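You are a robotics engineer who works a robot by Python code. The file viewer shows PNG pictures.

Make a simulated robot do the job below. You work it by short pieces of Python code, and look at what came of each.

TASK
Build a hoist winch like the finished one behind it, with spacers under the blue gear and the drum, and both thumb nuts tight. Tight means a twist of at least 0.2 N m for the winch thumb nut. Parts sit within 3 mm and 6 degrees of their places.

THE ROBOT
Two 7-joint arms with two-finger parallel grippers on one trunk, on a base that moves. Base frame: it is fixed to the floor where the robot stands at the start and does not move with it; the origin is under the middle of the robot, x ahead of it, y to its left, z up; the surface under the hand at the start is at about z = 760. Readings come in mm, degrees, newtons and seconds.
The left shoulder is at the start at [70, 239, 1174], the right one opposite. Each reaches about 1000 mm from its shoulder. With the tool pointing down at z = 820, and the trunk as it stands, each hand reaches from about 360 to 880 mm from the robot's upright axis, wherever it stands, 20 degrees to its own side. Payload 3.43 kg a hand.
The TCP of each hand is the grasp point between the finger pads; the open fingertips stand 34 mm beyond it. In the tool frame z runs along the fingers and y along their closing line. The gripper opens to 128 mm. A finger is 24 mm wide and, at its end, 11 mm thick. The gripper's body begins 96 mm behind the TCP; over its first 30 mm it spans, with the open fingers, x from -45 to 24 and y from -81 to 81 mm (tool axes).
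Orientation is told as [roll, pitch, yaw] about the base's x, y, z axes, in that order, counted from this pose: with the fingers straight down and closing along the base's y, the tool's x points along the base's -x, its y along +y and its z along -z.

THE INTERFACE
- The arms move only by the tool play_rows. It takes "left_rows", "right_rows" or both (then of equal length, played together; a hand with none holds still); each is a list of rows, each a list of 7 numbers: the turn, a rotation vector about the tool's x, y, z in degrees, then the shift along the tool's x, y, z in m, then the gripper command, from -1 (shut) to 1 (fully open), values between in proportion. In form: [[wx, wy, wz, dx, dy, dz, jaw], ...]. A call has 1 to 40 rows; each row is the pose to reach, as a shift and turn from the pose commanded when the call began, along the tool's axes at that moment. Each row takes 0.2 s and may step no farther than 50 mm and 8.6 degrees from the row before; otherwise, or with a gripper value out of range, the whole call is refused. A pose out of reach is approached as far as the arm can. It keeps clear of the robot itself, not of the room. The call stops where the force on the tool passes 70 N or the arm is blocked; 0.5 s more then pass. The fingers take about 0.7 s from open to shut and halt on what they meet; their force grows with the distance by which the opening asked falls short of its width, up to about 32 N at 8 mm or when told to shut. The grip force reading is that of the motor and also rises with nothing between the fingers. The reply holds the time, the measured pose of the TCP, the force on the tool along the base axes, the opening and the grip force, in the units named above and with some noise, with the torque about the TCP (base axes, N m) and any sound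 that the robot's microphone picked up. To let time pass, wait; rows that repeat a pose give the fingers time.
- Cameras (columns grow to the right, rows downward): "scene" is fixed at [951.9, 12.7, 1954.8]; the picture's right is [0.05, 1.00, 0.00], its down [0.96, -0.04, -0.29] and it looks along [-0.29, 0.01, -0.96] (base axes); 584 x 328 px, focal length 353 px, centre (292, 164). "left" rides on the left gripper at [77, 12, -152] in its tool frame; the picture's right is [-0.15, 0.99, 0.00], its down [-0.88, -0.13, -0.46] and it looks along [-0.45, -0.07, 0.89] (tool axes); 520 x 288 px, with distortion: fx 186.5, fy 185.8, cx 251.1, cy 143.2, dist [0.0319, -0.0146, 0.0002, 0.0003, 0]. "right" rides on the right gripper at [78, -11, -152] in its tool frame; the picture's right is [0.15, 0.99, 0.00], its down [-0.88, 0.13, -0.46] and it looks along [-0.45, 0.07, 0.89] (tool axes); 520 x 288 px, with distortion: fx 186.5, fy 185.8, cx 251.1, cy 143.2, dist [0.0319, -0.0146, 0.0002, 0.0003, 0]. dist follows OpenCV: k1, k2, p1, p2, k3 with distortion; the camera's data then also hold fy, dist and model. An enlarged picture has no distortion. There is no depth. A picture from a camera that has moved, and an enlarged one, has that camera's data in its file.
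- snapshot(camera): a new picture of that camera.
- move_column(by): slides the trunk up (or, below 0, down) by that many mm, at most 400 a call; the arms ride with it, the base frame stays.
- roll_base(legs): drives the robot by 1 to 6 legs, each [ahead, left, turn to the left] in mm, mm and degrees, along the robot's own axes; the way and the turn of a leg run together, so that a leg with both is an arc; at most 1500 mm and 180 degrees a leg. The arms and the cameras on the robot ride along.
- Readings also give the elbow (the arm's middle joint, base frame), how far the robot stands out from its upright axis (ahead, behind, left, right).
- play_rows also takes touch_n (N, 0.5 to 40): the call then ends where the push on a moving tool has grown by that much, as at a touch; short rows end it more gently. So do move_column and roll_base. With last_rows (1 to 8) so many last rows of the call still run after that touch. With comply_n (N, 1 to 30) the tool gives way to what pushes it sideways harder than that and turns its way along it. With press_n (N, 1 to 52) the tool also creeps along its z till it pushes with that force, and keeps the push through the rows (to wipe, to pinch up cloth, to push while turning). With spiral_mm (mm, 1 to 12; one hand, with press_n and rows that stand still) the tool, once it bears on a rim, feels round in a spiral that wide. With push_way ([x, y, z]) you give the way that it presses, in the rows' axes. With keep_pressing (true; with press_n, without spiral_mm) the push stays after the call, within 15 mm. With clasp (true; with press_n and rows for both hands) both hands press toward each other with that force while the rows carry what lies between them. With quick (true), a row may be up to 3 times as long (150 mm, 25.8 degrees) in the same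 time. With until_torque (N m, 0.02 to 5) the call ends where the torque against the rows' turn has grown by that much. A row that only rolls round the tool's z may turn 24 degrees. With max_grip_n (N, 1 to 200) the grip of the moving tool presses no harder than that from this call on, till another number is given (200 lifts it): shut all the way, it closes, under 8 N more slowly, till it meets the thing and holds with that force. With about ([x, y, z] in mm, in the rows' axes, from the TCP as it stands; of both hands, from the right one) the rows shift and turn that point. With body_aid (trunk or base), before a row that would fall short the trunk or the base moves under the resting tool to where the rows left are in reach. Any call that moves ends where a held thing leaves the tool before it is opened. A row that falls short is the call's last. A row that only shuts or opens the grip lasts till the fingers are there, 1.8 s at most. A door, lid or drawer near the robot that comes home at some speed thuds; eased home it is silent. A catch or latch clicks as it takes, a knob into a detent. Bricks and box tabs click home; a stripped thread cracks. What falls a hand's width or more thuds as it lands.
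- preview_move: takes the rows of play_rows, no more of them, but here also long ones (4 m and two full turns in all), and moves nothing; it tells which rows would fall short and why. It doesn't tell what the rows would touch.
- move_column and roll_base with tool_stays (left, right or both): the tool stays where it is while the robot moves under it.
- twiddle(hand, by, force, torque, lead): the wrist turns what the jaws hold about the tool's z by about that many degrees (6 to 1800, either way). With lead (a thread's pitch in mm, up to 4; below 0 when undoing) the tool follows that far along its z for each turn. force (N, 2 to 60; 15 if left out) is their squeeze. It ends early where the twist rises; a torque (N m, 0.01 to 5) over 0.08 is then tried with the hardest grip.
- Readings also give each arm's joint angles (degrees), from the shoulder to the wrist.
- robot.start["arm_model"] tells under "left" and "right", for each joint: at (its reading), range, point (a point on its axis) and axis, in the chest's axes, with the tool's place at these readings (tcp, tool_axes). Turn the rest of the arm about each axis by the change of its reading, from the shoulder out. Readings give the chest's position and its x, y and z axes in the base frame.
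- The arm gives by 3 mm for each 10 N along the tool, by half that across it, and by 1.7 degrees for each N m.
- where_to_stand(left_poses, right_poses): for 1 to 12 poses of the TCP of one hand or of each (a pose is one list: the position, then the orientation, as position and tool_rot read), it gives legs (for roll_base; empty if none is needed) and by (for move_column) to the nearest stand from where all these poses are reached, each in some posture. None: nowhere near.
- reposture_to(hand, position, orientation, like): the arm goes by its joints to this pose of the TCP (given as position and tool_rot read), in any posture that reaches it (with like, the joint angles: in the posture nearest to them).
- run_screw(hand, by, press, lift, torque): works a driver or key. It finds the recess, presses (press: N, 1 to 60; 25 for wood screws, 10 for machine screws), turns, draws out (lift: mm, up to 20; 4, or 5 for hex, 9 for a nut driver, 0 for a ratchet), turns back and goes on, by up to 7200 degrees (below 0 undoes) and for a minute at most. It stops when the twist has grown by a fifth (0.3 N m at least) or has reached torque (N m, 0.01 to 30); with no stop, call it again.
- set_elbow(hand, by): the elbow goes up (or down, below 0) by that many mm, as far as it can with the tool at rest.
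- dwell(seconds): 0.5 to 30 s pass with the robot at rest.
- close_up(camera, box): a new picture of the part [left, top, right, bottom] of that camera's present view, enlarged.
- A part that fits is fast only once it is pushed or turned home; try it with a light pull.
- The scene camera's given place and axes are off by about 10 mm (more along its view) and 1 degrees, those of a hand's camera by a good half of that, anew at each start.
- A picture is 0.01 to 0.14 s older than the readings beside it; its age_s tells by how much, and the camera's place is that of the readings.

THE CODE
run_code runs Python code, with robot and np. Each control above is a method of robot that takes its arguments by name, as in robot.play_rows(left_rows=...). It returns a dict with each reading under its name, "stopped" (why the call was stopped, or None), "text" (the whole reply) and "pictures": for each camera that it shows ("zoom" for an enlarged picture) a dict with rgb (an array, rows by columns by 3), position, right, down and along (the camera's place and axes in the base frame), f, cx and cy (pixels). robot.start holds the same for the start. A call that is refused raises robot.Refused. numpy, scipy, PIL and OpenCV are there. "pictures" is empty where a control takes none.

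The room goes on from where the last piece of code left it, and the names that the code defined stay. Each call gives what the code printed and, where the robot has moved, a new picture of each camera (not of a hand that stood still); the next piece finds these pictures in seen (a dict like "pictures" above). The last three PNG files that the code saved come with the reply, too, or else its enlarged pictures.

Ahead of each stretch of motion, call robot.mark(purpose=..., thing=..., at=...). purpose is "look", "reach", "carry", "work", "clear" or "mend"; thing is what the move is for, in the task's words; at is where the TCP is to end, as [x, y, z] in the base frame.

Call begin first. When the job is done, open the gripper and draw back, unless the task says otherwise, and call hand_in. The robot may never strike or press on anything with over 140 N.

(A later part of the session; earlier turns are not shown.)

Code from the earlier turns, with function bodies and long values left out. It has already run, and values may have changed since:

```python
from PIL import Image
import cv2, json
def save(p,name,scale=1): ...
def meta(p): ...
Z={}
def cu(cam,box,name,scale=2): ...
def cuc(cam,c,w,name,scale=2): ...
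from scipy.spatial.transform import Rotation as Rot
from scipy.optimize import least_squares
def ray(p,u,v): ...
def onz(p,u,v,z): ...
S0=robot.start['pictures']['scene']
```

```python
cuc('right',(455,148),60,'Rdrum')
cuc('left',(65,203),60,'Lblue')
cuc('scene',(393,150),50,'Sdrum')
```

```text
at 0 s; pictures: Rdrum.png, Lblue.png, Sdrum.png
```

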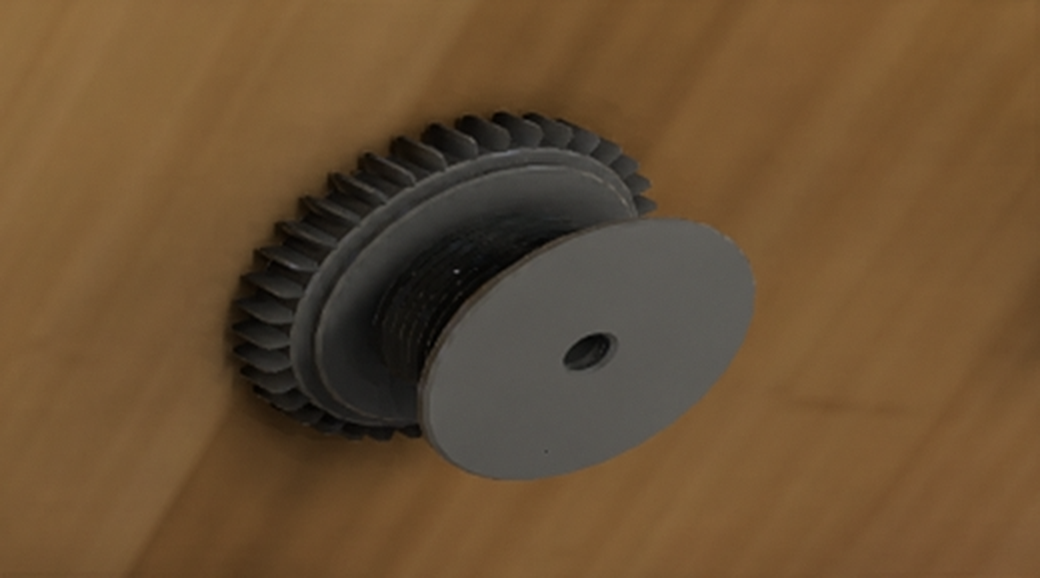

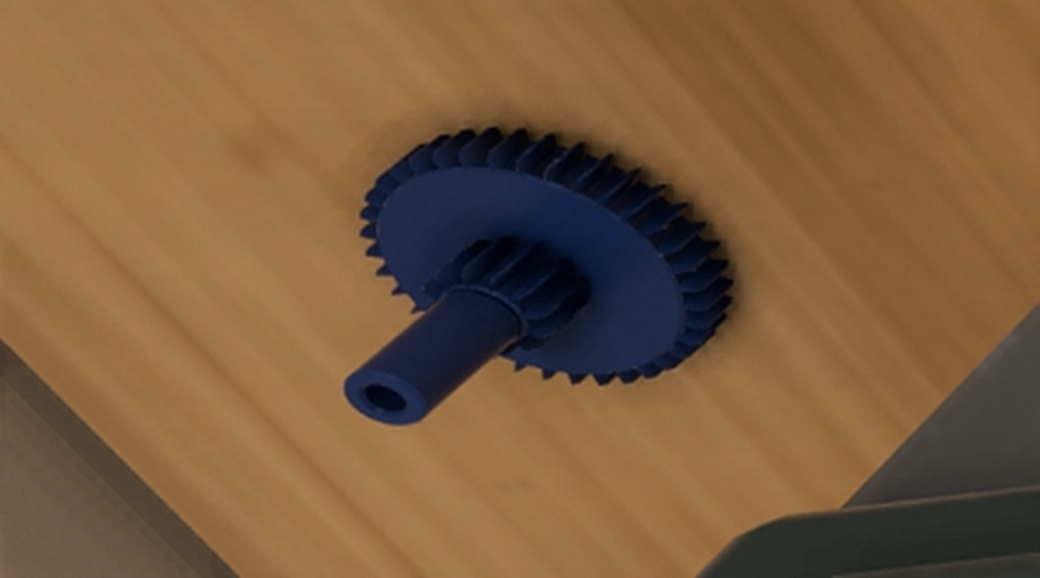

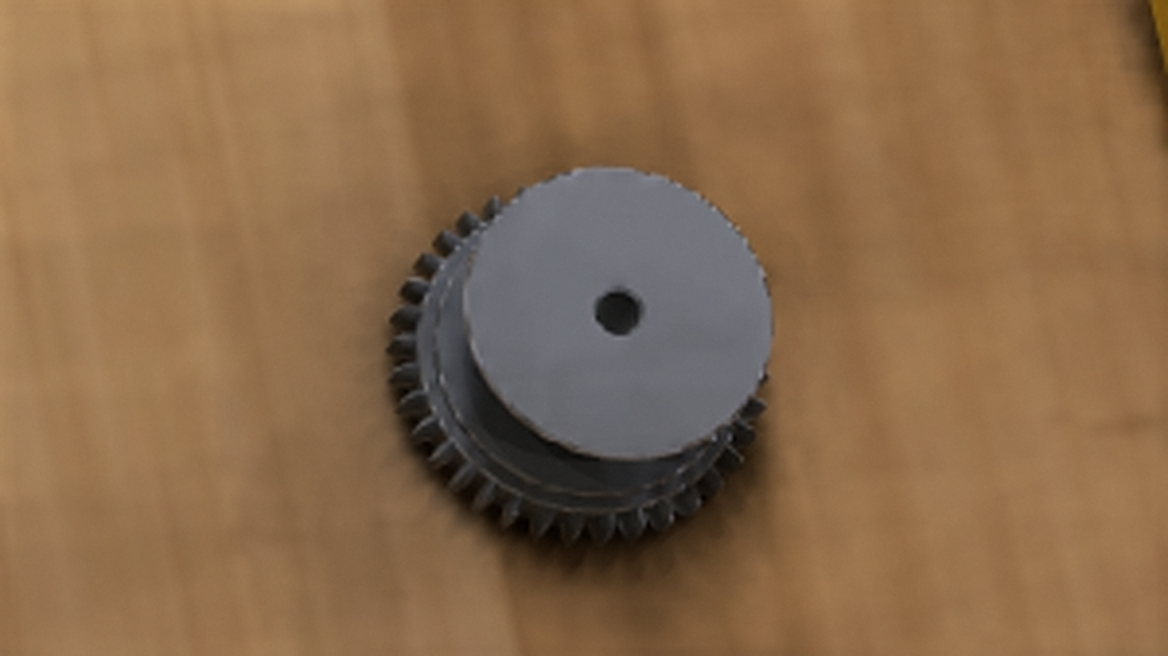

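```python
R0=np.diag([-1.,1,-1])
def Rtool(rpy): return Rot.from_euler('xyz',rpy,degrees=True).as_matrix()@R0
def rpy_of(R): return Rot.from_matrix(R@R0.T).as_euler('xyz',degrees=True)
CAMN={}
for h in ['left','right']:
    p=robot.start['pictures'][h]; Rt=Rtool(robot.start[h+'_tool_rot']); t=np.array(robot.start[h+'_position'])
    Rc=np.array([p['right'],p['down'],p['along']]).T
    print(h,Rt.T@(p['position']-t),(Rt.T@Rc).T)
for k in Z: Z[k]['cam']='scene' if abs(Z[k]['position'][2]-1954.8)<1 else ('left' if Z[k]['position'][1]>0 else 'right')
OBS=[] # (picture,pointname,u,v,sigma_px)
def ob(pic,sig=1.0,sc=2,**k):
    for n,(u,v) in k.items(): OBS.append((pic,n,u/sc,v/sc,sig))
ob('plate',s1=(198,251),s2=(904,168),s3=(924,358),s4=(208,443),A1=(348,266),A2=(475,251),A3=(601,237),A4=(728,269),P1=(183,272),P2=(861,193),P1s=(199,292),P2s=(867,216))
ob('Rplate',s1=(133,169),s2=(944,239),s3=(903,451),s4=(136,389),A1=(320,368),A2=(470,380),A3=(619,393),A4=(730,349),P1=(124,370),P2=(937,434),P1s=(139,344),P2s=(921,405))
ob('Lplate',s1=(96,312),s2=(805,154),s3=(924,364),s4=(251,503),A1=(146,457),A2=(273,432),A3=(403,404),A4=(643,321),P2=(646,363))
ob('bar',b1=(146,264),b2=(291,246),b3=(395,234),b4=(512,220),b5=(630,206),b6=(777,189))
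ob('Rbar',b1=(167,235),b2=(338,250),b3=(459,260),b4=(597,272),b5=(734,284),b6=(902,299))
ob('Lbar',b1=(132,356),b2=(297,318),b3=(417,291),b4=(556,259),b5=(697,227),b6=(875,186))
ob('Spin',2,pin=(645,169)); ob('Lpin',2,pin=(469,377)); ob('Rnut',pin=(724,171),nut1=(292,472))
ob('Sdrum',2,drum=(618,311)); ob('Ldrum',drum=(760,343)); ob('Rdrum',2,drum=(590,351))
ob('Sblue',2,blue=(527,306)); ob('Lblue',2,blue=(384,397)); ob('Rblue',blue=(483,460))
ob('Syel',2,yel=(576,259)); ob('Lyel',4,yel=(386,392))
ob('Snut',nut1=(231,133),green=(347,560),brown=(664,206),white=(717,461)); ob('Lnut',nut1=(309,147),green=(455,496),brown=(785,183),white=(812,405))
CORR={c:np.zeros(6) for c in ['scene','left','right']}  # in camera axes: shift mm, rotvec deg
def campose(p,corr=None):
    c=(corr or CORR)[p['cam']]
    Rc=np.array([p['right'],p['down'],p['along']]).T
    U,_,Vt=np.linalg.svd(Rc); Rc=U@Vt
    return np.array(p['position'])+Rc@c[:3], Rc@Rot.from_rotvec(np.radians(c[3:])).as_matrix()
def proj(p,X,corr=None):
    o,Rc=campose(p,corr); q=(np.asarray(X,float)-o)@Rc
    x,y=q[...,0]/q[...,2],q[...,1]/q[...,2]
    if p.get('dist') is not None:
        k1,k2,p1,p2,k3=p['dist']; r2=x*x+y*y; g=1+k1*r2+k2*r2*r2
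        x,y=x*g+2*p1*x*y+p2*(r2+2*x*x),y*g+p1*(r2+2*y*y)+2*p2*x*y
    return np.stack([p['f']*x+p['cx'],p.get('fy',p['f'])*y+p['cy']],-1)
def ray(p,u,v):
    o,Rc=campose(p)
    if p.get('dist') is not None:
        K=np.array([[p['f'],0,p['cx']],[0,p.get('fy',p['f']),p['cy']],[0,0,1]])
        x,y=cv2.undistortPoints(np.array([[[u,v]]],float),K,np.array(p['dist']))[0,0]
    else: x,y=(u-p['cx'])/p['f'],(v-p['cy'])/p.get('fy',p['f'])
    d=Rc@np.array([x,y,1]); return o,d/np.linalg.norm(d)
def onz(p,u,v,z,sc=2):
    if isinstance(p,str): p=Z[p]
    o,d=ray(p,u/sc,v/sc); return o+d*(z-o[2])/d[2]
def tri(rays):
    A=np.zeros((3,3));b=np.zeros(3)
    for o,d in rays:
        M=np.eye(3)-np.outer(d,d);A+=M;b+=M@o
    return np.linalg.solve(A,b)
PT={}
def BA(verbose=True):
    names=sorted({o[1] for o in OBS if sum(q[1]==o[1] for q in OBS)>1})
    X0=[tri([ray(Z[o[0]],o[2],o[3]) for o in OBS if o[1]==n]) for n in names]
    cams=['scene','left','right']
    def unpack(x): return {c:x[6*i:6*i+6] for i,c in enumerate(cams)},dict(zip(names,x[18:].reshape(-1,3)))
    def res(x):
        c,P=unpack(x); r=[]
        for pic,n,u,v,s in OBS:
            if n in P: r+=list((proj(Z[pic],P[n],c)-[u,v])/s)
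        r+=list(c['scene']/[7,7,12,.7,.7,.7])
        for h in ['left','right']: r+=list(c[h]/[4,4,6,.4,.4,.4])
        for g in [['s1','s2','s3','s4'],['b1','b6'],['A1','A2','A3'],['P1','P2']]:
            zz=np.array([P[n][2] for n in g]); r+=list((zz-zz.mean())/0.3)
        return np.array(r)
    s=least_squares(res,np.r_[np.concatenate([CORR[c] for c in cams]),np.ravel(X0)])
    c,P=unpack(s.x); CORR.update(c); PT.update(P)
    if verbose:
        print('rms',np.sqrt(np.mean(s.fun**2)),'max',np.abs(s.fun).max()); print(c)
        for n in names: print(n,P[n])
    return s
s=BA()
```

```text
left [  77.99   12.76 -152.86] [[-0.14  0.99  0.  ]
 [-0.88 -0.13 -0.46]
 [-0.45 -0.07  0.89]]
right [  78.15  -12.33 -152.41] [[ 0.14  0.99 -0.  ]
 [-0.88  0.13 -0.46]
 [-0.45  0.07  0.89]]
rms 0.2628976090571241 max 1.2588562296580463
{'scene': array([-1.5 , -0.43,  3.23,  0.15, -0.45,  0.88]), 'left': array([ 0.98,  0.17, -0.87, -0.36,  0.46,  0.03]), 'right': array([-0.51,  0.  ,  0.31,  0.41,  0.21,  0.01])}
A1 [ 554.99 -224.18  828.52]
A2 [ 552.93 -188.47  828.59]
A3 [ 550.88 -152.73  828.56]
A4 [ 548.89 -121.69  788.72]
P1 [ 557.98 -268.13  839.53]
P1s [ 557.81 -268.12  821.73]
P2 [546.35 -77.95 839.46]
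P2s [546.22 -77.84 819.71]
b1 [492.24 -10.43 772.75]
b2 [489.47  33.29 772.91]
b3 [487.55  64.54 772.75]
b4 [485.31 100.17 772.73]
b5 [483.13 135.87 772.79]
b6 [480.43 180.18 772.71]
blue [ 788.58 -339.06  801.79]
brown [695.74 353.54 777.84]
drum [569.35 375.77 791.87]
green [810.15 231.17 772.32]
nut1 [660.63 206.49 778.69]
pin [496.14 235.97 840.33]
s1 [ 528.42 -280.39  774.18]
s2 [515.62 -69.73 774.12]
s3 [575.37 -66.1  774.2 ]
s4 [ 588.07 -276.78  774.16]
white [784.97 359.15 777.09]
yel [630.1   11.85 810.06]
at 0 s; pictures: none, as the robot has not moved
```

```python
cu('scene',[0,0,300,168],'wall')
cu('right',[0,0,260,144],'Rwall')
cu('left',[0,0,260,144],'Lwall')
```

```text
at 0 s; pictures: wall.png, Rwall.png, Lwall.png
```

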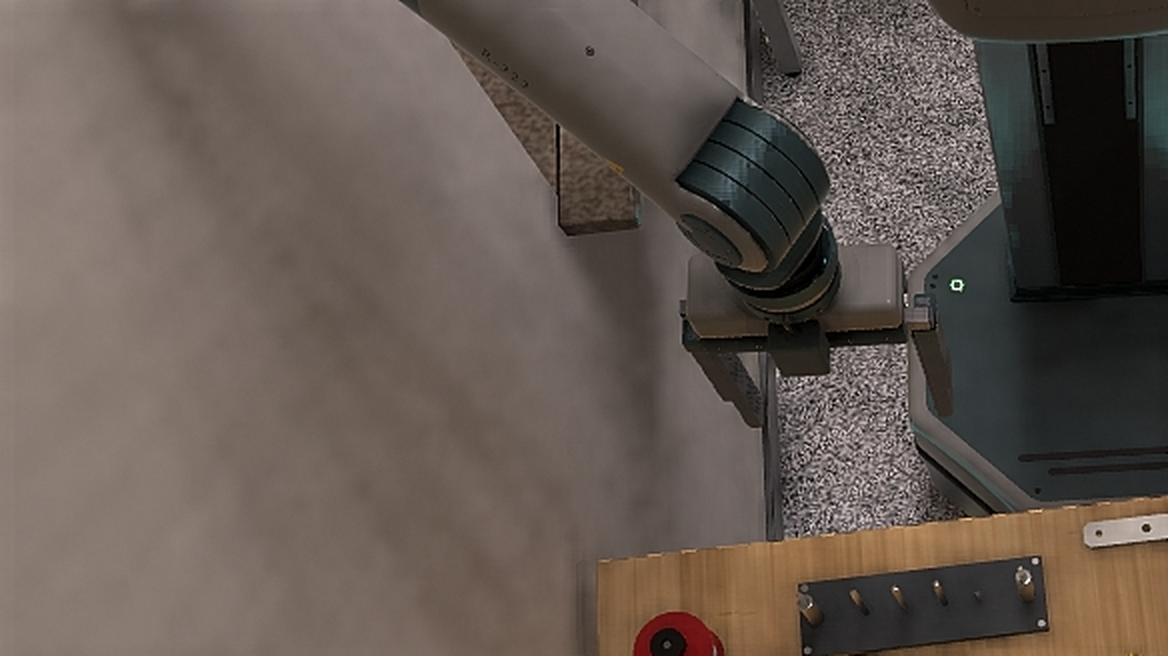

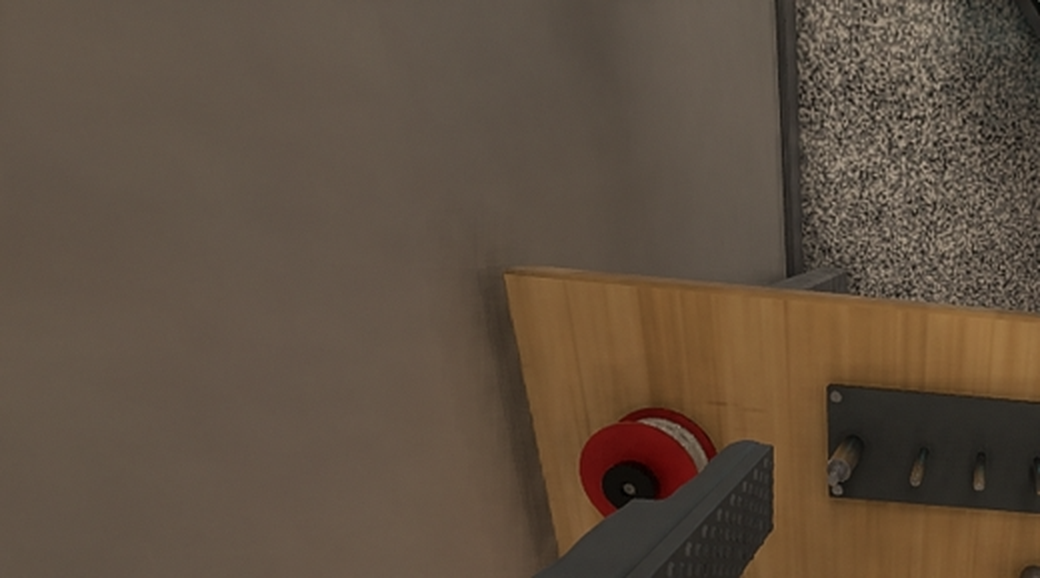

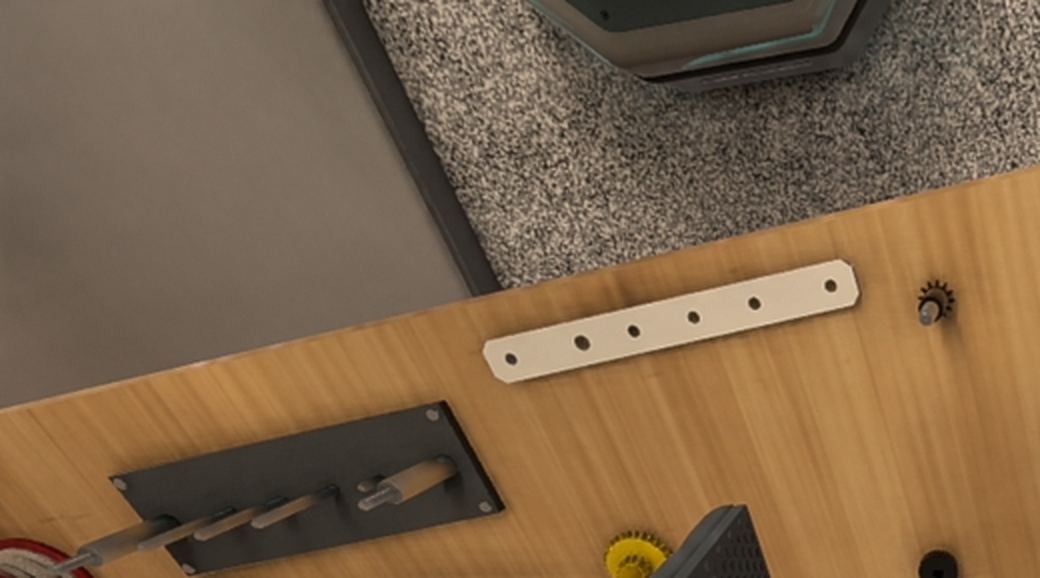

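```python
for k in Z:
    if 'cam' not in Z[k]: Z[k]['cam']={'wall':'scene','Rwall':'right','Lwall':'left'}[k]
def cu(cam,box,name,scale=2):
    r=robot.close_up(camera=cam,box=[float(b) for b in box])
    p=r['pictures']['zoom']; p['cam']=cam; Z[name]=p
    p['tcp']=None
    save(p,name+'.png',scale)
    return p
print('baseboard',onz('wall',782,535,0),onz('wall',760,60,0),onz('Rwall',802,270,0),onz('Rwall',795,5,0),onz('Lwall',500,288,0),onz('Lwall',365,3,0))
print('table corner',onz('wall',598,561,765),onz('Rwall',505,272,765),onz('Lwall',1035,167,765),onz('r1',167,650,765))
print('leg',onz('Rwall',845,270,0),onz('wall',800,73,0))
print('base front',onz('Lwall',680,95,30),onz('Lwall',850,68,30))
print('granite',onz('wall',567,234,760),onz('wall',640,228,760),onz('wall',567,234,900),onz('wall',640,228,900))
b1=onz('r2',163,193,767);b2=onz('r2',937,121,767);print(b1,b2,np.linalg.norm(b1-b2))
for z in [960,1000,1020,1040,1060]:
    t1=onz('r2',33,529,z);t2=onz('r2',1066,431,z);print(z,t1,t2,np.linalg.norm(t1-t2),np.linalg.norm(t1-b1))
print('orange',onz('crank',802,142,782),onz('crank',832,142,765))
print('crank hub end',onz('crank',366,297,773),'hub base',onz('crank',334,402,773),'handle',onz('crank',463,495,773),onz('crank',421,617,772))
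print('nut2',onz('Snut',1122,410,779))
print(robot.where_to_stand(right_poses=[[958,-295,801,0,0,0],[985,-365,801,0,0,0],[553,-188,810,0,0,90],[555,-224,900,0,0,90]],left_poses=[[486,85,801,0,0,90],[770,505,801,0,0,0],[549,-122,830,0,0,-90]])['text'])
print(robot.preview_move(right_rows=[[0,0,0,-0.3,-0.15,0.25,1]])['text'])
```

```text
baseboard [ 163.02 -506.92    0.  ] [-708.54 -557.97    0.  ] [ 544.57 -485.9     0.  ] [ 215.81 -503.63    0.  ] [ 467.2  -495.36    0.  ] [ 111.59 -510.91    0.  ]
table corner [ 486.52 -473.43  765.  ] [ 487.13 -472.81  765.  ] [439.65 298.64 765.  ] [1040.44 -440.38  765.  ]
leg [ 534.86 -420.7     0.  ] [-677.28 -489.3     0.  ]
base front [ 272.31 -128.18   30.  ] [275.47 104.33  30.  ]
granite [ 133.11 -525.5   760.  ] [ 131.1  -452.59  760.  ] [ 229.13 -462.45  900.  ] [ 227.35 -398.1   900.  ]
[ 848.81 -245.9   767.  ] [835.87 171.27 767.  ] 417.3666735961183
960 [1003.65 -259.58  960.  ] [989.93 187.58 960.  ] 447.36592239477244 247.81511431802363
1000 [1001.5  -248.65 1000.  ] [ 988.34  180.47 1000.  ] 429.32393116998435 278.5921494946128
1020 [1000.43 -243.19 1020.  ] [ 987.54  176.91 1020.  ] 420.3029355575903 294.96973533927
1040 [ 999.36 -237.73 1040.  ] [ 986.75  173.36 1040.  ] 411.2819399451962 311.86961722982625
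1060 [ 998.29 -232.27 1060.  ] [ 985.95  169.8  1060.  ] 402.2609443328022 329.2113696622683
orange [ 945.63 -309.68  782.  ] [ 945.81 -310.2   765.  ]
crank hub end [ 962.28 -371.24  773.  ] hub base [ 975.61 -375.11  773.  ] handle [ 988.59 -357.18  773.  ] [1003.86 -362.68  772.  ]
nut2 [776.33 498.34 779.  ]
legs: [[300.0, -75.0, 0.0]]
by: 200.0
every row is in reach
at 0 s; pictures: scene
```

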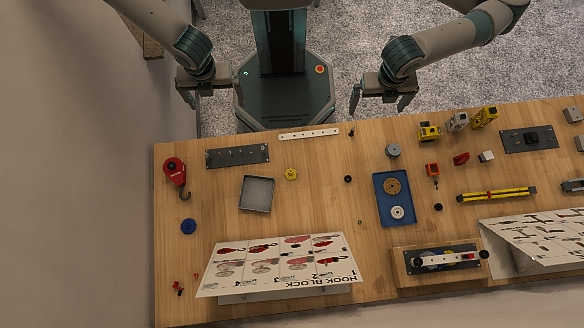

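```python
AM=robot.start['arm_model']
def fk(h,q,chest):
    m=AM[h]; R=np.eye(3); t=np.zeros(3); pts=[]; axs=[]
    for i in range(7):
        a=np.array(m['axis'][i]); a=a/np.linalg.norm(a); p=np.array(m['point'][i])
        pts.append(R@p+t); axs.append(R@a)
        Ri=Rot.from_rotvec(a*np.radians(q[i]-m['at'][i])).as_matrix()
        t=R@(p-Ri@p)+t; R=R@Ri
    c,Rc=chest
    return Rc@(R@np.array(m['tcp'])+t)+c, Rc@R@np.array(m['tool_axes']).T, np.array(pts)@Rc.T+c, np.array(axs)@Rc.T
def chest_at(x,y,hd=0,lift=0): return np.array([x+4,y+2,1174.+lift]),Rot.from_euler('z',hd,degrees=True).as_matrix()
def ik(h,p,R,q0,chest,it=60):
    q=np.array(q0,float); rg=np.array(AM[h]['range'])
    for _ in range(it):
        t,Rt,pts,axs=fk(h,q,chest)
        e=np.r_[(p-t)/300,Rot.from_matrix(R@Rt.T).as_rotvec()]
        if np.linalg.norm(e)<2e-4: break
        J=np.vstack([np.cross(axs,t-pts).T/300,axs.T])
        free=np.ones(7,bool)
        for _ in range(3):
            Jf=J*free; dq=np.degrees(Jf.T@np.linalg.solve(Jf@Jf.T+1e-4*np.eye(6),e))
            bad=((q<=rg[:,0]+1e-6)&(dq<0))|((q>=rg[:,1]-1e-6)&(dq>0))
            if not bad.any(): break
            free&=~bad
        dq*=min(1,15/max(np.abs(dq).max(),1e-9)); q=np.clip(q+dq,rg[:,0],rg[:,1])
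    return q,np.linalg.norm(e)
def wallgap(e,r=79): return e[1]-(-498+0.06*(e[0]-545))-r
def track(h,poses,q0,chest,n=12,show=True):
    q=np.array(q0,float); p0,Ra,_,_=fk(h,q,chest); out=[]
    for name,p,R in poses:
        p=np.array(p,float); rv=Rot.from_matrix(R@Ra.T).as_rotvec(); mg=1e9; me=0
        for s in np.linspace(0,1,n+1)[1:]:
            q,e=ik(h,p0+(p-p0)*s,Rot.from_rotvec(rv*s).as_matrix()@Ra,q,chest); el=fk(h,q,chest)[2][3]; mg=min(mg,wallgap(el)); me=max(me,e)
        if show: print(f'{name:10s}',np.round(q),'elbow',np.round(el),'gap',round(mg),'err',round(me,3))
        p0,Ra=p,R
    return q
def Rd(yaw,tilt=0):  # tilt>0: tool points forward (away from its camera side)
    return Rot.from_euler('z',yaw,degrees=True).as_matrix()@Rot.from_euler('y',-tilt,degrees=True).as_matrix()@R0
qL=robot.start['left_joint angles'];qR=robot.start['right_joint angles']
print(fk('right',qR,chest_at(0,0))[0],fk('right',qR,chest_at(0,0))[2][3])
for st in [(100,110),(120,150),(200,120)]:
    ch=chest_at(*st);print(st)
    track('right',[('orange',(924,-310,800),Rd(0,40)),('A1',(533,-224,810),Rd(3,40)),('blue',(789,-339,820),Rd(0)),('A2',(553,-188,840),Rd(90)),('nut1',(660,206,800),Rd(60)),('P1',(558,-268,870),Rd(30)),('crank',(969,-373,800),Rd(-16))],qR,ch)
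    track('left',[('pin',(496,236,830),Rd(-45)),('A4',(549,-122,840),Rd(-87)),('green',(810,231,800),Rd(0)),('A2',(553,-188,810),Rd(-87)),('yel',(630,12,820),Rd(-45)),('drum',(569,376,810),Rd(-20)),('A1',(555,-224,840),Rd(-87)),('bar',(486,85,800),Rd(-87)),('nut2',(776,498,800),Rd(0)),('P1',(558,-268,870),Rd(-60))],qL,ch)
```

```text
[ 484.68 -183.7  1073.29] [ 307.47 -411.31 1487.58]
(100, 110)
orange     [  98.   38. -143.   72.   62.  -17.   70.] elbow [ 520. -376. 1196.] gap 34 err 0.0
A1         [  97.   68. -147.  144.    2.  -63.  105.] elbow [ 348. -519. 1169.] gap -93 err 0.038
blue       [ 103.   42. -138.   70.  116.  -58.   17.] elbow [ 502. -396. 1225.] gap -86 err 0.0
A2         [ 116.   48. -145.  128.   83.  -53.  -16.] elbow [ 450. -435. 1284.] gap -15 err 0.0
nut1       [  97.   -3. -123.   85.  101.  -58.   23.] elbow [ 595.  -77. 1209.] gap 16 err 0.0
P1         [ 124.   61. -147.  125.   89.  -59.   27.] elbow [ 373. -492. 1278.] gap -63 err 0.0
crank      [  83.   23. -127.   17.  134.  -73.    4.] elbow [ 569. -274. 1109.] gap -53 err 0.309
pin        [ 77.  35. -96. 135.  73. -88.  56.] elbow [ 528.  572. 1088.] gap 992 err 0.0
A4         [ 80. -14. -95.  84.  80. -87.  12.] elbow [ 570.  215. 1101.] gap 632 err 0.0
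green      [ 77.  20. -89.  70.  80. -83.  50.] elbow [ 573.  468. 1084.] gap 662 err 0.0
A2         [  63.  -23.  -79.   68.   59. -100.    2.] elbow [ 512.  154. 1006.] gap 575 err 0.039
yel        [  59.    1.  -69.   92.   58. -109.   35.] elbow [544. 326. 965.] gap 582 err 0.0
drum       [  43.   48.  -52.  125.   65. -106.   43.] elbow [393. 654. 968.] gap 774 err 0.0
A1         [ 75. -23. -88.  62.  75. -92.  11.] elbow [ 539.  153. 1080.] gap 573 err 0.348
bar        [ 71.  13. -95. 122.  70. -92.  23.] elbow [ 571.  412. 1033.] gap 573 err 0.133
nut2       [ 72.  47. -81.  78.  79. -83.  31.] elbow [ 473.  641. 1083.] gap 871 err 0.0
P1         [ 86. -23. -99.  55.  92. -84.  45.] elbow [ 550.  154. 1146.] gap 572 err 0.663
(120, 150)
orange     [  98.   43. -143.   74.   62.  -15.   65.] elbow [ 517. -365. 1196.] gap 47 err 0.0
A1         [  98.   81. -147.  144.    2.  -56.   94.] elbow [ 280. -508. 1160.] gap -73 err 0.027
blue       [ 104.   46. -139.   72.  115.  -58.   14.] elbow [ 499. -382. 1225.] gap -71 err 0.0
A2         [ 118.   56. -147.  130.   81.  -55.  -21.] elbow [ 427. -433. 1272.] gap -8 err 0.0
nut1       [  97.    2. -122.   94.   96.  -58.   28.] elbow [ 617.  -79. 1213.] gap 17 err 0.0
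P1         [ 126.   69. -147.  126.   87.  -65.   21.] elbow [ 341. -483. 1251.] gap -52 err 0.0
crank      [  79.   21. -126.    2.  136.  -79.   -5.] elbow [ 588. -216. 1078.] gap -42 err 0.285
pin        [ 77.  28. -97. 136.  72. -89.  63.] elbow [ 571.  565. 1082.] gap 983 err 0.0
A4         [ 80. -20. -95.  79.  81. -86.  13.] elbow [ 574.  214. 1102.] gap 631 err 0.0
green      [ 77.  18. -90.  73.  80. -83.  56.] elbow [ 598.  490. 1083.] gap 661 err 0.0
A2         [ 65. -23. -83.  63.  64. -99.  12.] elbow [ 538.  194. 1019.] gap 613 err 0.387
yel        [  64.   -3.  -77.   89.   63. -103.   41.] elbow [577. 340. 995.] gap 613 err 0.248
drum       [  52.   47.  -66.  128.   67. -101.   53.] elbow [444. 686. 994.] gap 787 err 0.0
A1         [ 75. -23. -92.  58.  80. -93.  20.] elbow [ 558.  193. 1073.] gap 612 err 0.661
bar        [  78.    5. -103.  120.   73.  -84.   30.] elbow [ 609.  397. 1080.] gap 612 err 0.475
nut2       [ 79.  47. -95.  85.  84. -77.  39.] elbow [ 502.  680. 1115.] gap 856 err 0.0
P1         [  72.  -23.  -80.   53.   70. -100.   51.] elbow [ 555.  194. 1064.] gap 612 err 0.93
(200, 120)
orange     [ 100.   52. -139.   94.   36.  -28.   86.] elbow [ 551. -442. 1200.] gap -23 err 0.0
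A1         [  84.   86. -147.  144.  -18.  -51.  101.] elbow [ 317. -544. 1142.] gap -111 err 0.205
blue       [ 111.   53. -143.   93.  103.  -54.   30.] elbow [ 533. -449. 1248.] gap -111 err 0.164
A2         [ 116.   57. -147.  144.   70.  -59.   -4.] elbow [ 505. -468. 1260.] gap -56 err 0.008
nut1       [  94.    0. -117.  104.   88.  -62.   44.] elbow [ 698.  -91. 1194.] gap -18 err 0.0
P1         [ 124.   78. -143.  140.   79.  -72.   31.] elbow [ 377. -532. 1215.] gap -103 err 0.0
crank      [  86.   30. -125.   29.  122.  -70.   10.] elbow [ 651. -312. 1133.] gap -97 err 0.0
pin        [ 116.    0. -147.  144.   59.  -36.   99.] elbow [ 667.  345. 1338.] gap 756 err 0.082
A4         [  99.  -23. -112.   96.   97.  -63.   28.] elbow [ 649.  166. 1223.] gap 578 err 0.035
green      [  99.   20. -127.   94.   98.  -56.   69.] elbow [ 679.  481. 1222.] gap 606 err 0.0
A2         [  58.  -23.  -83.   80.   59. -106.   19.] elbow [595. 164. 975.] gap 577 err 0.186
yel        [ 76.   2. -95. 106.  75. -89.  60.] elbow [ 686.  345. 1070.] gap 577 err 0.026
drum       [ 73.  58. -98. 141.  67. -83.  66.] elbow [ 514.  706. 1097.] gap 785 err 0.0
A1         [  62.  -23.  -82.   75.   65. -108.   27.] elbow [ 609.  164. 1000.] gap 578 err 0.481
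bar        [  57.    6.  -89.  133.   62. -109.   34.] elbow [629. 376. 940.] gap 579 err 0.286
nut2       [ 56.  55. -64. 101.  72. -91.  41.] elbow [ 502.  696. 1039.] gap 837 err 0.0
P1         [ 75. -23. -90.  71.  81. -96.  61.] elbow [ 638.  163. 1074.] gap 577 err 0.689
at 0 s; pictures: none, as the robot has not moved
```

```python
def nullscan(h,p,R,chest,seeds=None):
    rg=np.array(AM[h]['range']); p=np.array(p,float); sols=[]
    rng=np.random.default_rng(0)
    sg=1 if h=='left' else 1
    base=np.array(qL if h=='left' else qR,float)
    for q3 in range(-145,60,12):
        q=base.copy(); q[2]=q3; q[0]=90+(-q3-90)*0.7; q[1]=30; q[3]=100
        q[4]=-q3*0.9; q[5]=-90
        for it in range(50):
            t,Rt,pts,axs=fk(h,q,chest)
            e=np.r_[(p-t)/300,Rot.from_matrix(R@Rt.T).as_rotvec()]
            if np.linalg.norm(e)<1e-3: break
            J=np.vstack([np.cross(axs,t-pts).T/300,axs.T]); J[:,2]=0
            dq=np.degrees(J.T@np.linalg.solve(J@J.T+1e-4*np.eye(6),e)); dq*=min(1,25/np.abs(dq).max()); q=q+dq
        q=(q+180)%360-180
        if np.linalg.norm(e)<1e-3 and (q>=rg[:,0]).all() and (q<=rg[:,1]).all(): sols.append((q,pts[3]))
    return sols
for st in [(0,0,0,0),(100,50,0,0),(100,50,0,200),(100,50,0,-200),(100,100,-15,0),(100,100,-15,200)]:
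    ch=chest_at(*st);print(st)
    for h,n,p,R in [('right','A1',(555,-224,830),Rd(0)),('right','blue',(789,-339,820),Rd(0)),('left','A1',(555,-224,830),Rd(-87)),('left','P1',(558,-268,870),Rd(-60))]:
        s=nullscan(h,p,R,ch)
        print('  ',h,n,[(int(q[2]),int(wallgap(e)) if h=='right' else int(q[1]),int(q[5])) for q,e in s])
```

```text
(0, 0, 0, 0)
   right A1 [(-145, -3, -43), (-133, -41, -54), (-121, -66, -64), (-109, -80, -72), (-97, -87, -80), (-85, -87, -87), (-73, -80, -95), (-61, -66, -103), (-49, -42, -111)]
   right blue [(-145, 60, -62), (-133, 45, -65), (-121, 33, -69), (-109, 25, -74), (-97, 21, -78), (-85, 21, -82), (-73, 25, -87), (-61, 32, -91), (-49, 44, -95), (-37, 59, -98), (-25, 77, -101), (-13, 98, -103), (-1, 122, -104), (11, 145, -104), (23, 168, -103), (35, 189, -101), (47, 206, -97), (59, 220, -93)]
   left A1 [(-121, -19, -63), (-109, -16, -72), (-97, -14, -82), (-85, -14, -91), (-73, -16, -100), (-61, -19, -108)]
   left P1 [(-97, -21, -83), (-85, -21, -91), (-73, -22, -99)]
(100, 50, 0, 0)
   right A1 [(-145, -44, -49), (-133, -73, -59), (-121, -90, -67), (-109, -100, -74), (-97, -104, -81), (-85, -104, -87), (-73, -99, -93), (-61, -89, -100), (-49, -72, -107)]
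   right blue [(-145, 0, -52), (-133, -21, -58), (-121, -37, -65), (-109, -46, -71), (-97, -51, -77), (-85, -51, -82), (-73, -46, -88), (-61, -37, -94), (-49, -22, -100), (-37, 0, -106), (-25, 28, -112), (47, 286, -110), (59, 312, -103)]
   left A1 [(-109, -22, -71), (-97, -20, -84), (-85, -20, -95), (-73, -21, -106)]
   left P1 []
(100, 50, 0, 200)
   right A1 [(-145, -6, -39), (-133, -37, -48), (-121, -56, -55), (-109, -67, -62), (-97, -71, -68), (-85, -70, -74), (-73, -63, -79), (-61, -51, -85), (-49, -31, -91), (-37, 0, -98), (-25, 48, -104), (-13, 114, -111), (-1, 196, -114), (23, 359, -111)]
   right blue [(-145, 52, -41), (-133, 34, -45), (-121, 21, -51), (-109, 13, -56), (-97, 9, -61), (-85, 9, -66), (-73, 14, -71), (-61, 23, -75), (-49, 36, -80), (-37, 54, -84), (-25, 77, -88), (-13, 104, -91), (-1, 134, -93), (11, 166, -93), (23, 196, -93), (35, 224, -90), (47, 247, -87), (59, 265, -83)]
   left A1 [(-97, -22, -77), (-85, -22, -84)]
   left P1 []
(100, 50, 0, -200)
   right A1 [(-145, -40, -60), (-133, -71, -69), (-121, -89, -77), (-109, -99, -84), (-97, -104, -90), (-85, -105, -96), (-73, -102, -103), (-61, -94, -110)]
   right blue [(-145, -1, -69), (-133, -24, -75), (-121, -40, -81), (-109, -50, -87), (-97, -55, -93), (-85, -55, -98), (-73, -51, -104), (-61, -43, -110), (59, 313, -114)]
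   left A1 [(-109, -22, -70), (-97, -20, -81), (-85, -20, -93), (-73, -22, -106)]
   left P1 []
(100, 100, -15, 0)
   right A1 [(-145, 17, -42), (-133, -21, -54), (-121, -44, -64), (-109, -57, -73), (-97, -61, -81), (-85, -58, -89), (-73, -48, -97), (-61, -30, -105), (-49, -2, -114)]
   right blue [(-145, 84, -58), (-133, 66, -63), (-121, 53, -68), (-109, 44, -73), (-97, 40, -78), (-85, 41, -83), (-73, 47, -89), (-61, 57, -93), (-49, 72, -98), (-37, 91, -102), (-25, 115, -106), (-13, 141, -108), (-1, 170, -109), (11, 198, -108), (23, 224, -106), (35, 246, -103), (47, 265, -99), (59, 278, -94)]
   left A1 [(-133, -21, -49), (-121, -15, -59), (-109, -11, -71), (-97, -9, -82), (-85, -9, -93), (-73, -11, -104), (-61, -14, -113)]
   left P1 [(-121, -21, -63), (-109, -17, -72), (-97, -16, -83), (-85, -15, -93), (-73, -17, -102), (-61, -20, -111)]
(100, 100, -15, 200)
   right A1 [(-145, 32, -35), (-133, 1, -46), (-121, -16, -55), (-109, -24, -62), (-97, -24, -70), (-85, -16, -77), (-73, -2, -83), (-61, 19, -90), (-49, 51, -96), (-37, 95, -103), (-25, 152, -108), (-13, 220, -112), (-1, 292, -112), (11, 360, -109)]
   right blue []
   left A1 [(-133, -21, -51), (-121, -17, -59), (-109, -14, -67), (-97, -13, -75), (-85, -13, -82), (-73, -14, -88), (-61, -16, -92), (-49, -20, -95)]
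   left P1 [(-109, -21, -69), (-97, -19, -76), (-85, -19, -82), (-73, -20, -88)]
at 0 s; pictures: none, as the robot has not moved
```

```python
def shoulder(h,ch): return ch[1]@np.array(AM[h]['point'][1])+ch[0]
LU,LF=429.3,338.0
def worstgap(p,R,ch):
    w=np.array(p)-236*R[:,2]; s=shoulder('right',ch); d=np.linalg.norm(w-s)
    if d>LU+LF: return None,d
    u=(w-s)/d; a=(LU**2-LF**2+d*d)/(2*d); r=np.sqrt(max(LU**2-a*a,0))
    n=np.array([0.06,-1,0]); n=n-u*(n@u); n/=np.linalg.norm(n)
    return round(wallgap(s+a*u+r*n)),round(d)
def tipose(p,yaw,tilt): R=Rd(yaw,tilt); return np.array(p)-34*R[:,2],R
for st in [(100,100,-15,0),(100,160,-20,0),(130,160,-20,0),(130,200,-25,0),(150,150,-25,0),(100,120,-20,100),(150,200,-30,0)]:
    ch=chest_at(*st); print(st,shoulder('left',ch),shoulder('right',ch))
    print('   R',[(n,worstgap(*tipose(p,y,t),ch)) for n,p,y,t in [('orange',(946,-310,772),-10,45),('A1t',(555,-224,785),-60,45),('blue',(789,-339,790),-20,0),('A2',(553,-188,810),-87,0),('blue t',(789,-339,790),-20,25),('A2t',(553,-188,810),-87,25),('crank',(969,-373,766),-16,0)]])
    out=[]
    for n,p,R in [('A1',(555,-224,830),Rd(-87)),('P1',(558,-268,870),Rd(-60)),('pin',(496,236,830),Rd(-45)),('drum',(569,376,810),Rd(-45)),('nut2',(776,498,800),Rd(0))]:
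        s=nullscan('left',p,R,ch); out.append((n,len(s),max([int(q[1]) for q,e in s]+[-99]),min([int(q[3]) for q,e in s]+[999])))
    print('   L',out)
```

```text
(100, 100, -15, 0) [ 229.27  315.66 1174.7 ] [ 105.32 -146.92 1174.5 ]
   R [('orange', (49, 698)), ('A1t', (34, 416)), ('blue', (41, 719)), ('A2', (-45, 459)), ('blue t', (-31, 613)), ('A2t', (30, 463)), ('crank', (None, np.float64(903.4589397598812)))]
   L [('A1', 7, -9, 77), ('P1', 6, -15, 67), ('pin', 0, -99, 999), ('drum', 12, 77, 134), ('nut2', 13, 70, 89)]
(100, 160, -20, 0) [ 247.41  363.93 1174.7 ] [  83.62  -86.09 1174.5 ]
   R [('orange', (121, 732)), ('A1t', (52, 426)), ('blue', (141, 758)), ('A2', (-4, 490)), ('blue t', (29, 650)), ('A2t', (56, 479)), ('crank', (None, np.float64(940.9564250477114)))]
   L [('A1', 8, -12, 68), ('P1', 5, -19, 55), ('pin', 0, -99, 999), ('drum', 12, 75, 137), ('nut2', 13, 74, 96)]
(130, 160, -20, 0) [ 277.41  363.93 1174.7 ] [ 113.62  -86.09 1174.5 ]
   R [('orange', (85, 705)), ('A1t', (44, 400)), ('blue', (86, 730)), ('A2', (-16, 461)), ('blue t', (9, 623)), ('A2t', (45, 450)), ('crank', (None, np.float64(912.7848158054328)))]
   L [('A1', 6, -12, 72), ('P1', 4, -19, 60), ('pin', 0, -99, 999), ('drum', 12, 75, 142), ('nut2', 13, 77, 102)]
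(130, 200, -25, 0) [ 294.47  390.66 1174.7 ] [  92.07  -43.37 1174.5 ]
   R [('orange', (149, 737)), ('A1t', (63, 418)), ('blue', (191, 766)), ('A2', (20, 492)), ('blue t', (58, 658)), ('A2t', (69, 471)), ('crank', (None, np.float64(947.015018405762)))]
   L [('A1', 8, -12, 66), ('P1', 4, -19, 53), ('pin', 0, -99, 999), ('drum', 0, -99, 999), ('nut2', 13, 81, 107)]
(150, 150, -25, 0) [ 314.47  340.66 1174.7 ] [ 112.07  -93.37 1174.5 ]
   R [('orange', (81, 704)), ('A1t', (43, 402)), ('blue', (80, 729)), ('A2', (-20, 461)), ('blue t', (4, 622)), ('A2t', (43, 452)), ('crank', (None, np.float64(911.974477773927)))]
   L [('A1', 7, -5, 81), ('P1', 7, -11, 72), ('pin', 0, -99, 999), ('drum', 0, -99, 999), ('nut2', 14, 87, 108)]
(100, 120, -20, 100) [ 247.41  323.93 1274.7 ] [  83.62 -126.09 1274.5 ]
   R [('orange', (156, 758)), ('A1t', (58, 485)), ('blue', (None, np.float64(767.4002912454781))), ('A2', (-14, 512)), ('blue t', (21, 667)), ('A2t', (56, 516)), ('crank', (None, np.float64(949.6032158601532)))]
   L [('A1', 9, -7, 71), ('P1', 8, -13, 62), ('pin', 10, 55, 139), ('drum', 13, 75, 128), ('nut2', 17, 71, 86)]
(150, 200, -30, 0) [ 330.3   375.96 1174.7 ] [  90.85  -38.78 1174.5 ]
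   R [('orange', (156, 739)), ('A1t', (66, 419)), ('blue', (None, np.float64(768.5421755051558))), ('A2', (24, 495)), ('blue t', (63, 661)), ('A2t', (72, 473)), ('crank', (None, np.float64(949.7550311092753)))]
   L [('A1', 7, -6, 74), ('P1', 8, -12, 63), ('pin', 0, -99, 999), ('drum', 0, -99, 999), ('nut2', 13, 91, 113)]
at 0 s; pictures: none, as the robot has not moved
```

```python
LAST=robot.start
def pose(h,r=None):
    r=r or LAST
    return np.array(r[h+'_position'],float),Rtool(r[h+'_tool_rot'])
def cu(cam,box,name,scale=2,sv=True):
    r=robot.close_up(camera=cam,box=[float(b) for b in box])
    p=r['pictures']['zoom']; p['cam']=cam; Z[name]=p
    if cam!='scene': p['tcp']=pose(cam); p['w']=LAST[cam+'_grip_width']
    if sv: save(p,name+'.png',scale)
    return p
def overlay(name,pts,scale=2,out=None,gain=1.0,lines=()):
    p=Z[name]; im=np.clip(255*(p['rgb']/255.)**(1/gain),0,255).astype(np.uint8)
    im=cv2.resize(im,None,fx=scale,fy=scale,interpolation=cv2.INTER_CUBIC)
    for L in lines:
        uv=proj(p,np.array(L))*scale-0.5
        cv2.polylines(im,[np.round(uv*16).astype(np.int32)],False,(0,255,255),1,cv2.LINE_AA,4)
    for X in pts:
        u,v=proj(p,X)*scale-0.5
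        if abs(u)<1e4 and abs(v)<1e4: cv2.circle(im,(int(u*16),int(v*16)),32,(255,0,0),-1,cv2.LINE_AA,4)
    Image.fromarray(im).save((out or name)+'.png')
for h in ['left','right']:
    cu(h,[160,95,360,205],h+'_tips0',sv=False)
    t,R=pose(h)
    overlay(h+'_tips0',[t+R@[x,y,34] for x in(-12,12) for y in(-63.9,63.9)],gain=1.6)
r=robot.close_up(camera='scene',box=[330,30,470,125]); save(r['pictures']['zoom'],'g.png',2)
print(r.keys())
```

```text
dict_keys(['stopped', 'text', '3.45 times; it has an f, cx and cy of its own', 'pictures'])
at 0 s; pictures: left_tips0.png, right_tips0.png, g.png
```

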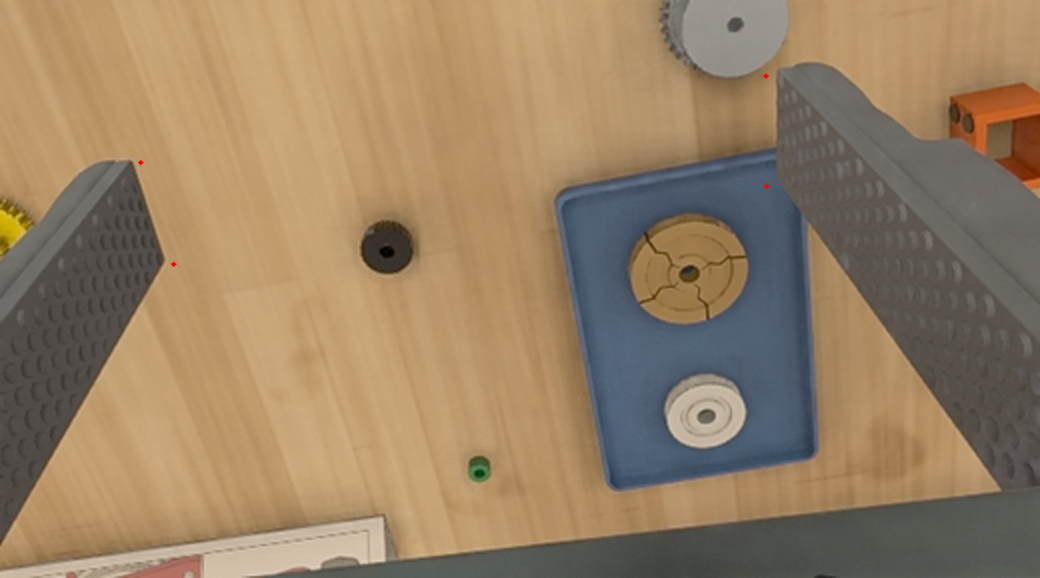

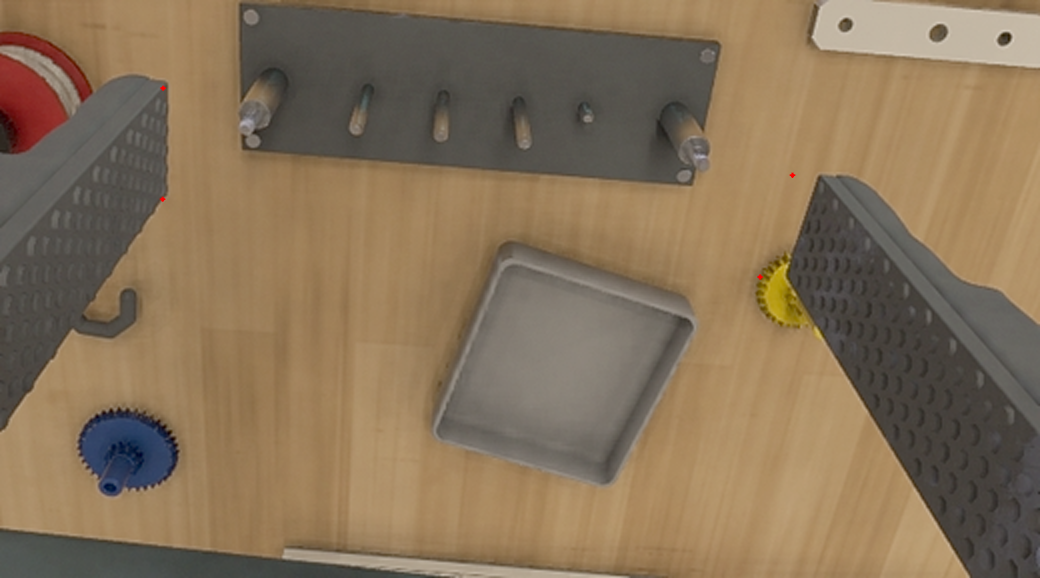

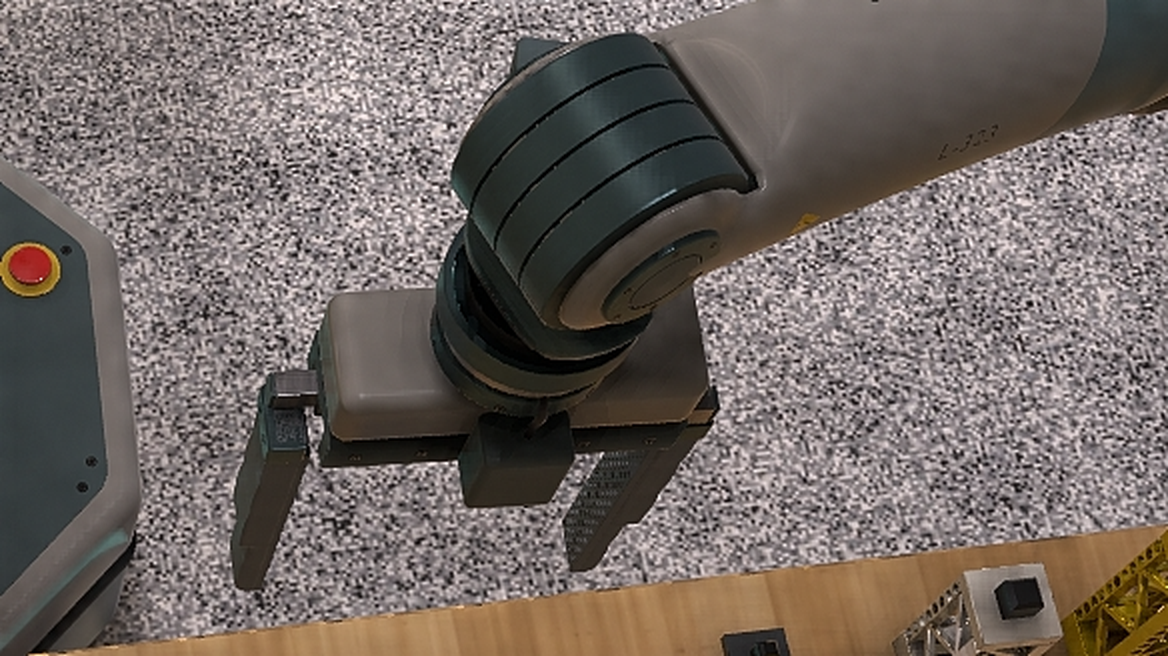

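```python
LOG=[]
def note(r,show=True,hs=('left','right')):
    global LAST
    LAST=r; LOG.append(r)
    if show:
        print('t',r['time'],'stopped:',r['stopped'])
        for h in hs:
            print(' ',h,r[h+'_position'],r[h+'_tool_rot'],'F',r[h+'_ft_force'],'T',r[h+'_ft_torque'],'w',r[h+'_grip_width'],r[h+'_gripper_force'])
            print('     q',r[h+'_joint angles'],'elbow',r[h+'_elbow'],('gap %.0f'%wallgap(r[h+'_elbow'])) if h=='right' else '')
        known=('time','left_','right_','trunk travel','robot x','stands out','chest')
        for l in r['text'].split('\n'):
            if not l.startswith(known): print('  >',l)
    return r
robot.mark(purpose='reach',thing='winch parts',at=[647,229,1052])
r=note(robot.roll_base(legs=[[55,118,-15]]))
print(r['text'])
```

```text
t 2.0 stopped: None
  left [646.9, 227.6, 1051.1] [-0.1, 0.1, -15.0] F [0.6, 0.2, 0.4] T [0.01, -0.03, 0.0] w 127.8 0.0
     q [98.6, 51.2, -82.1, 115.9, 101.4, -100.6, 66.1] elbow [559.7, 548.3, 1223.3] 
  right [493.6, -195.6, 1069.1] [-0.1, 0.1, -15.0] F [-1.2, 0.0, 1.1] T [0.0, 0.03, 0.0] w 128.1 0.0
     q [146.4, 26.4, -143.5, 121.5, 129.5, -54.4, 57.6] elbow [261.6, -369.9, 1486.3] gap 66
time: 2.0
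left_position: [646.9, 227.6, 1051.1]
left_tool_rot: [-0.1, 0.1, -15.0]
left_ft_force: [0.6, 0.2, 0.4]
left_ft_torque: [0.01, -0.03, 0.0]
left_grip_width: 127.8
left_gripper_force: 0.0
left_joint angles: [98.6, 51.2, -82.1, 115.9, 101.4, -100.6, 66.1]
left_elbow: [559.7, 548.3, 1223.3]
right_position: [493.6, -195.6, 1069.1]
right_tool_rot: [-0.1, 0.1, -15.0]
right_ft_force: [-1.2, 0.0, 1.1]
right_ft_torque: [0.0, 0.03, 0.0]
right_grip_width: 128.1
right_gripper_force: 0.0
right_joint angles: [146.4, 26.4, -143.5, 121.5, 129.5, -54.4, 57.6]
right_elbow: [261.6, -369.9, 1486.3]
trunk travel left (down, up): [-654.0, 286.0]
robot x, y, heading: [68.2, 110.9, -15.1]
stands out: [578.0, 299.0, 627.0, 495.0]
chest position: [72.9, 109.0, 1174.0]
chest axes: [[0.966, -0.2586, -0.0034], [0.2586, 0.966, -0.0002], [0.0034, -0.0007, 1.0]]
at 2 s; pictures: scene, right, left
```

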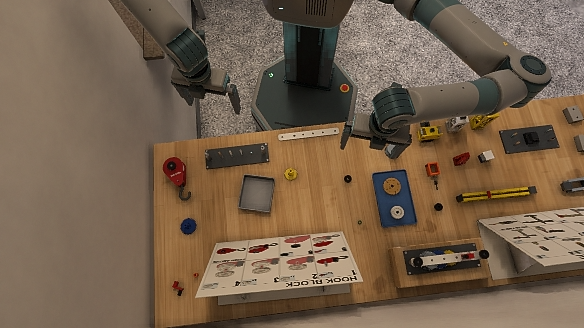

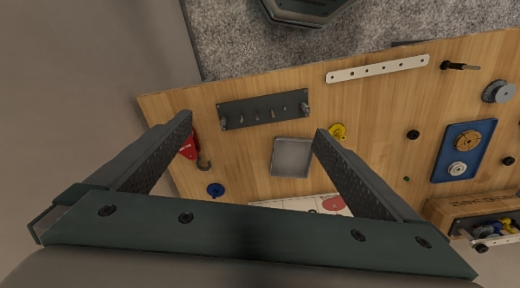

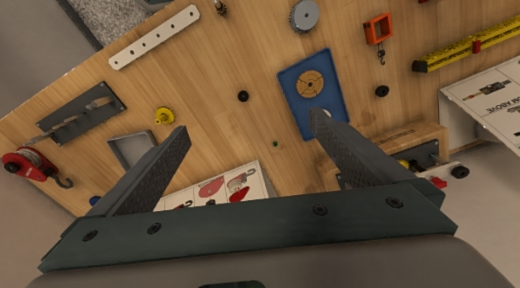

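```python
def camtool(h,r=None,p=None):
    t,R=pose(h,r); p=p or (r or LAST)['pictures'][h]
    Rc=np.array([p['right'],p['down'],p['along']]).T
    return R.T@(p['position']-t), R.T@Rc
for h in ['left','right']:
    a,b=camtool(h,p=seen[h]); a0,b0=camtool(h,robot.start)
    print(h,a,a0,np.degrees(Rot.from_matrix(b@b0.T).as_rotvec()))
    print(meta(seen[h])['position'], meta(robot.snapshot(camera=h)['pictures'][h])['position'])
def show(name,gain=1.6,scale=2): overlay(name,[],scale=scale,gain=gain)
cu('right',[440,200,520,260],'Rmodel',sv=False); show('Rmodel')
cu('left',[380,135,475,200],'Lmodel',sv=False); show('Lmodel')
cu('left',[340,150,435,205],'Lmodel2',sv=False); show('Lmodel2')
```

```text
left [  77.11   12.58 -153.89] [  77.99   12.76 -152.86] [-0.1   0.13 -0.01]
[ 576.   259.9 1205.1] [ 576.   259.9 1205.1]
right [  76.79  -11.04 -153.05] [  78.15  -12.33 -152.41] [-0.04  0.14 -0.1 ]
[ 416.9 -186.2 1222.3] [ 416.9 -186.2 1222.3]
at 2 s; pictures: Rmodel.png, Lmodel.png, Lmodel2.png
```

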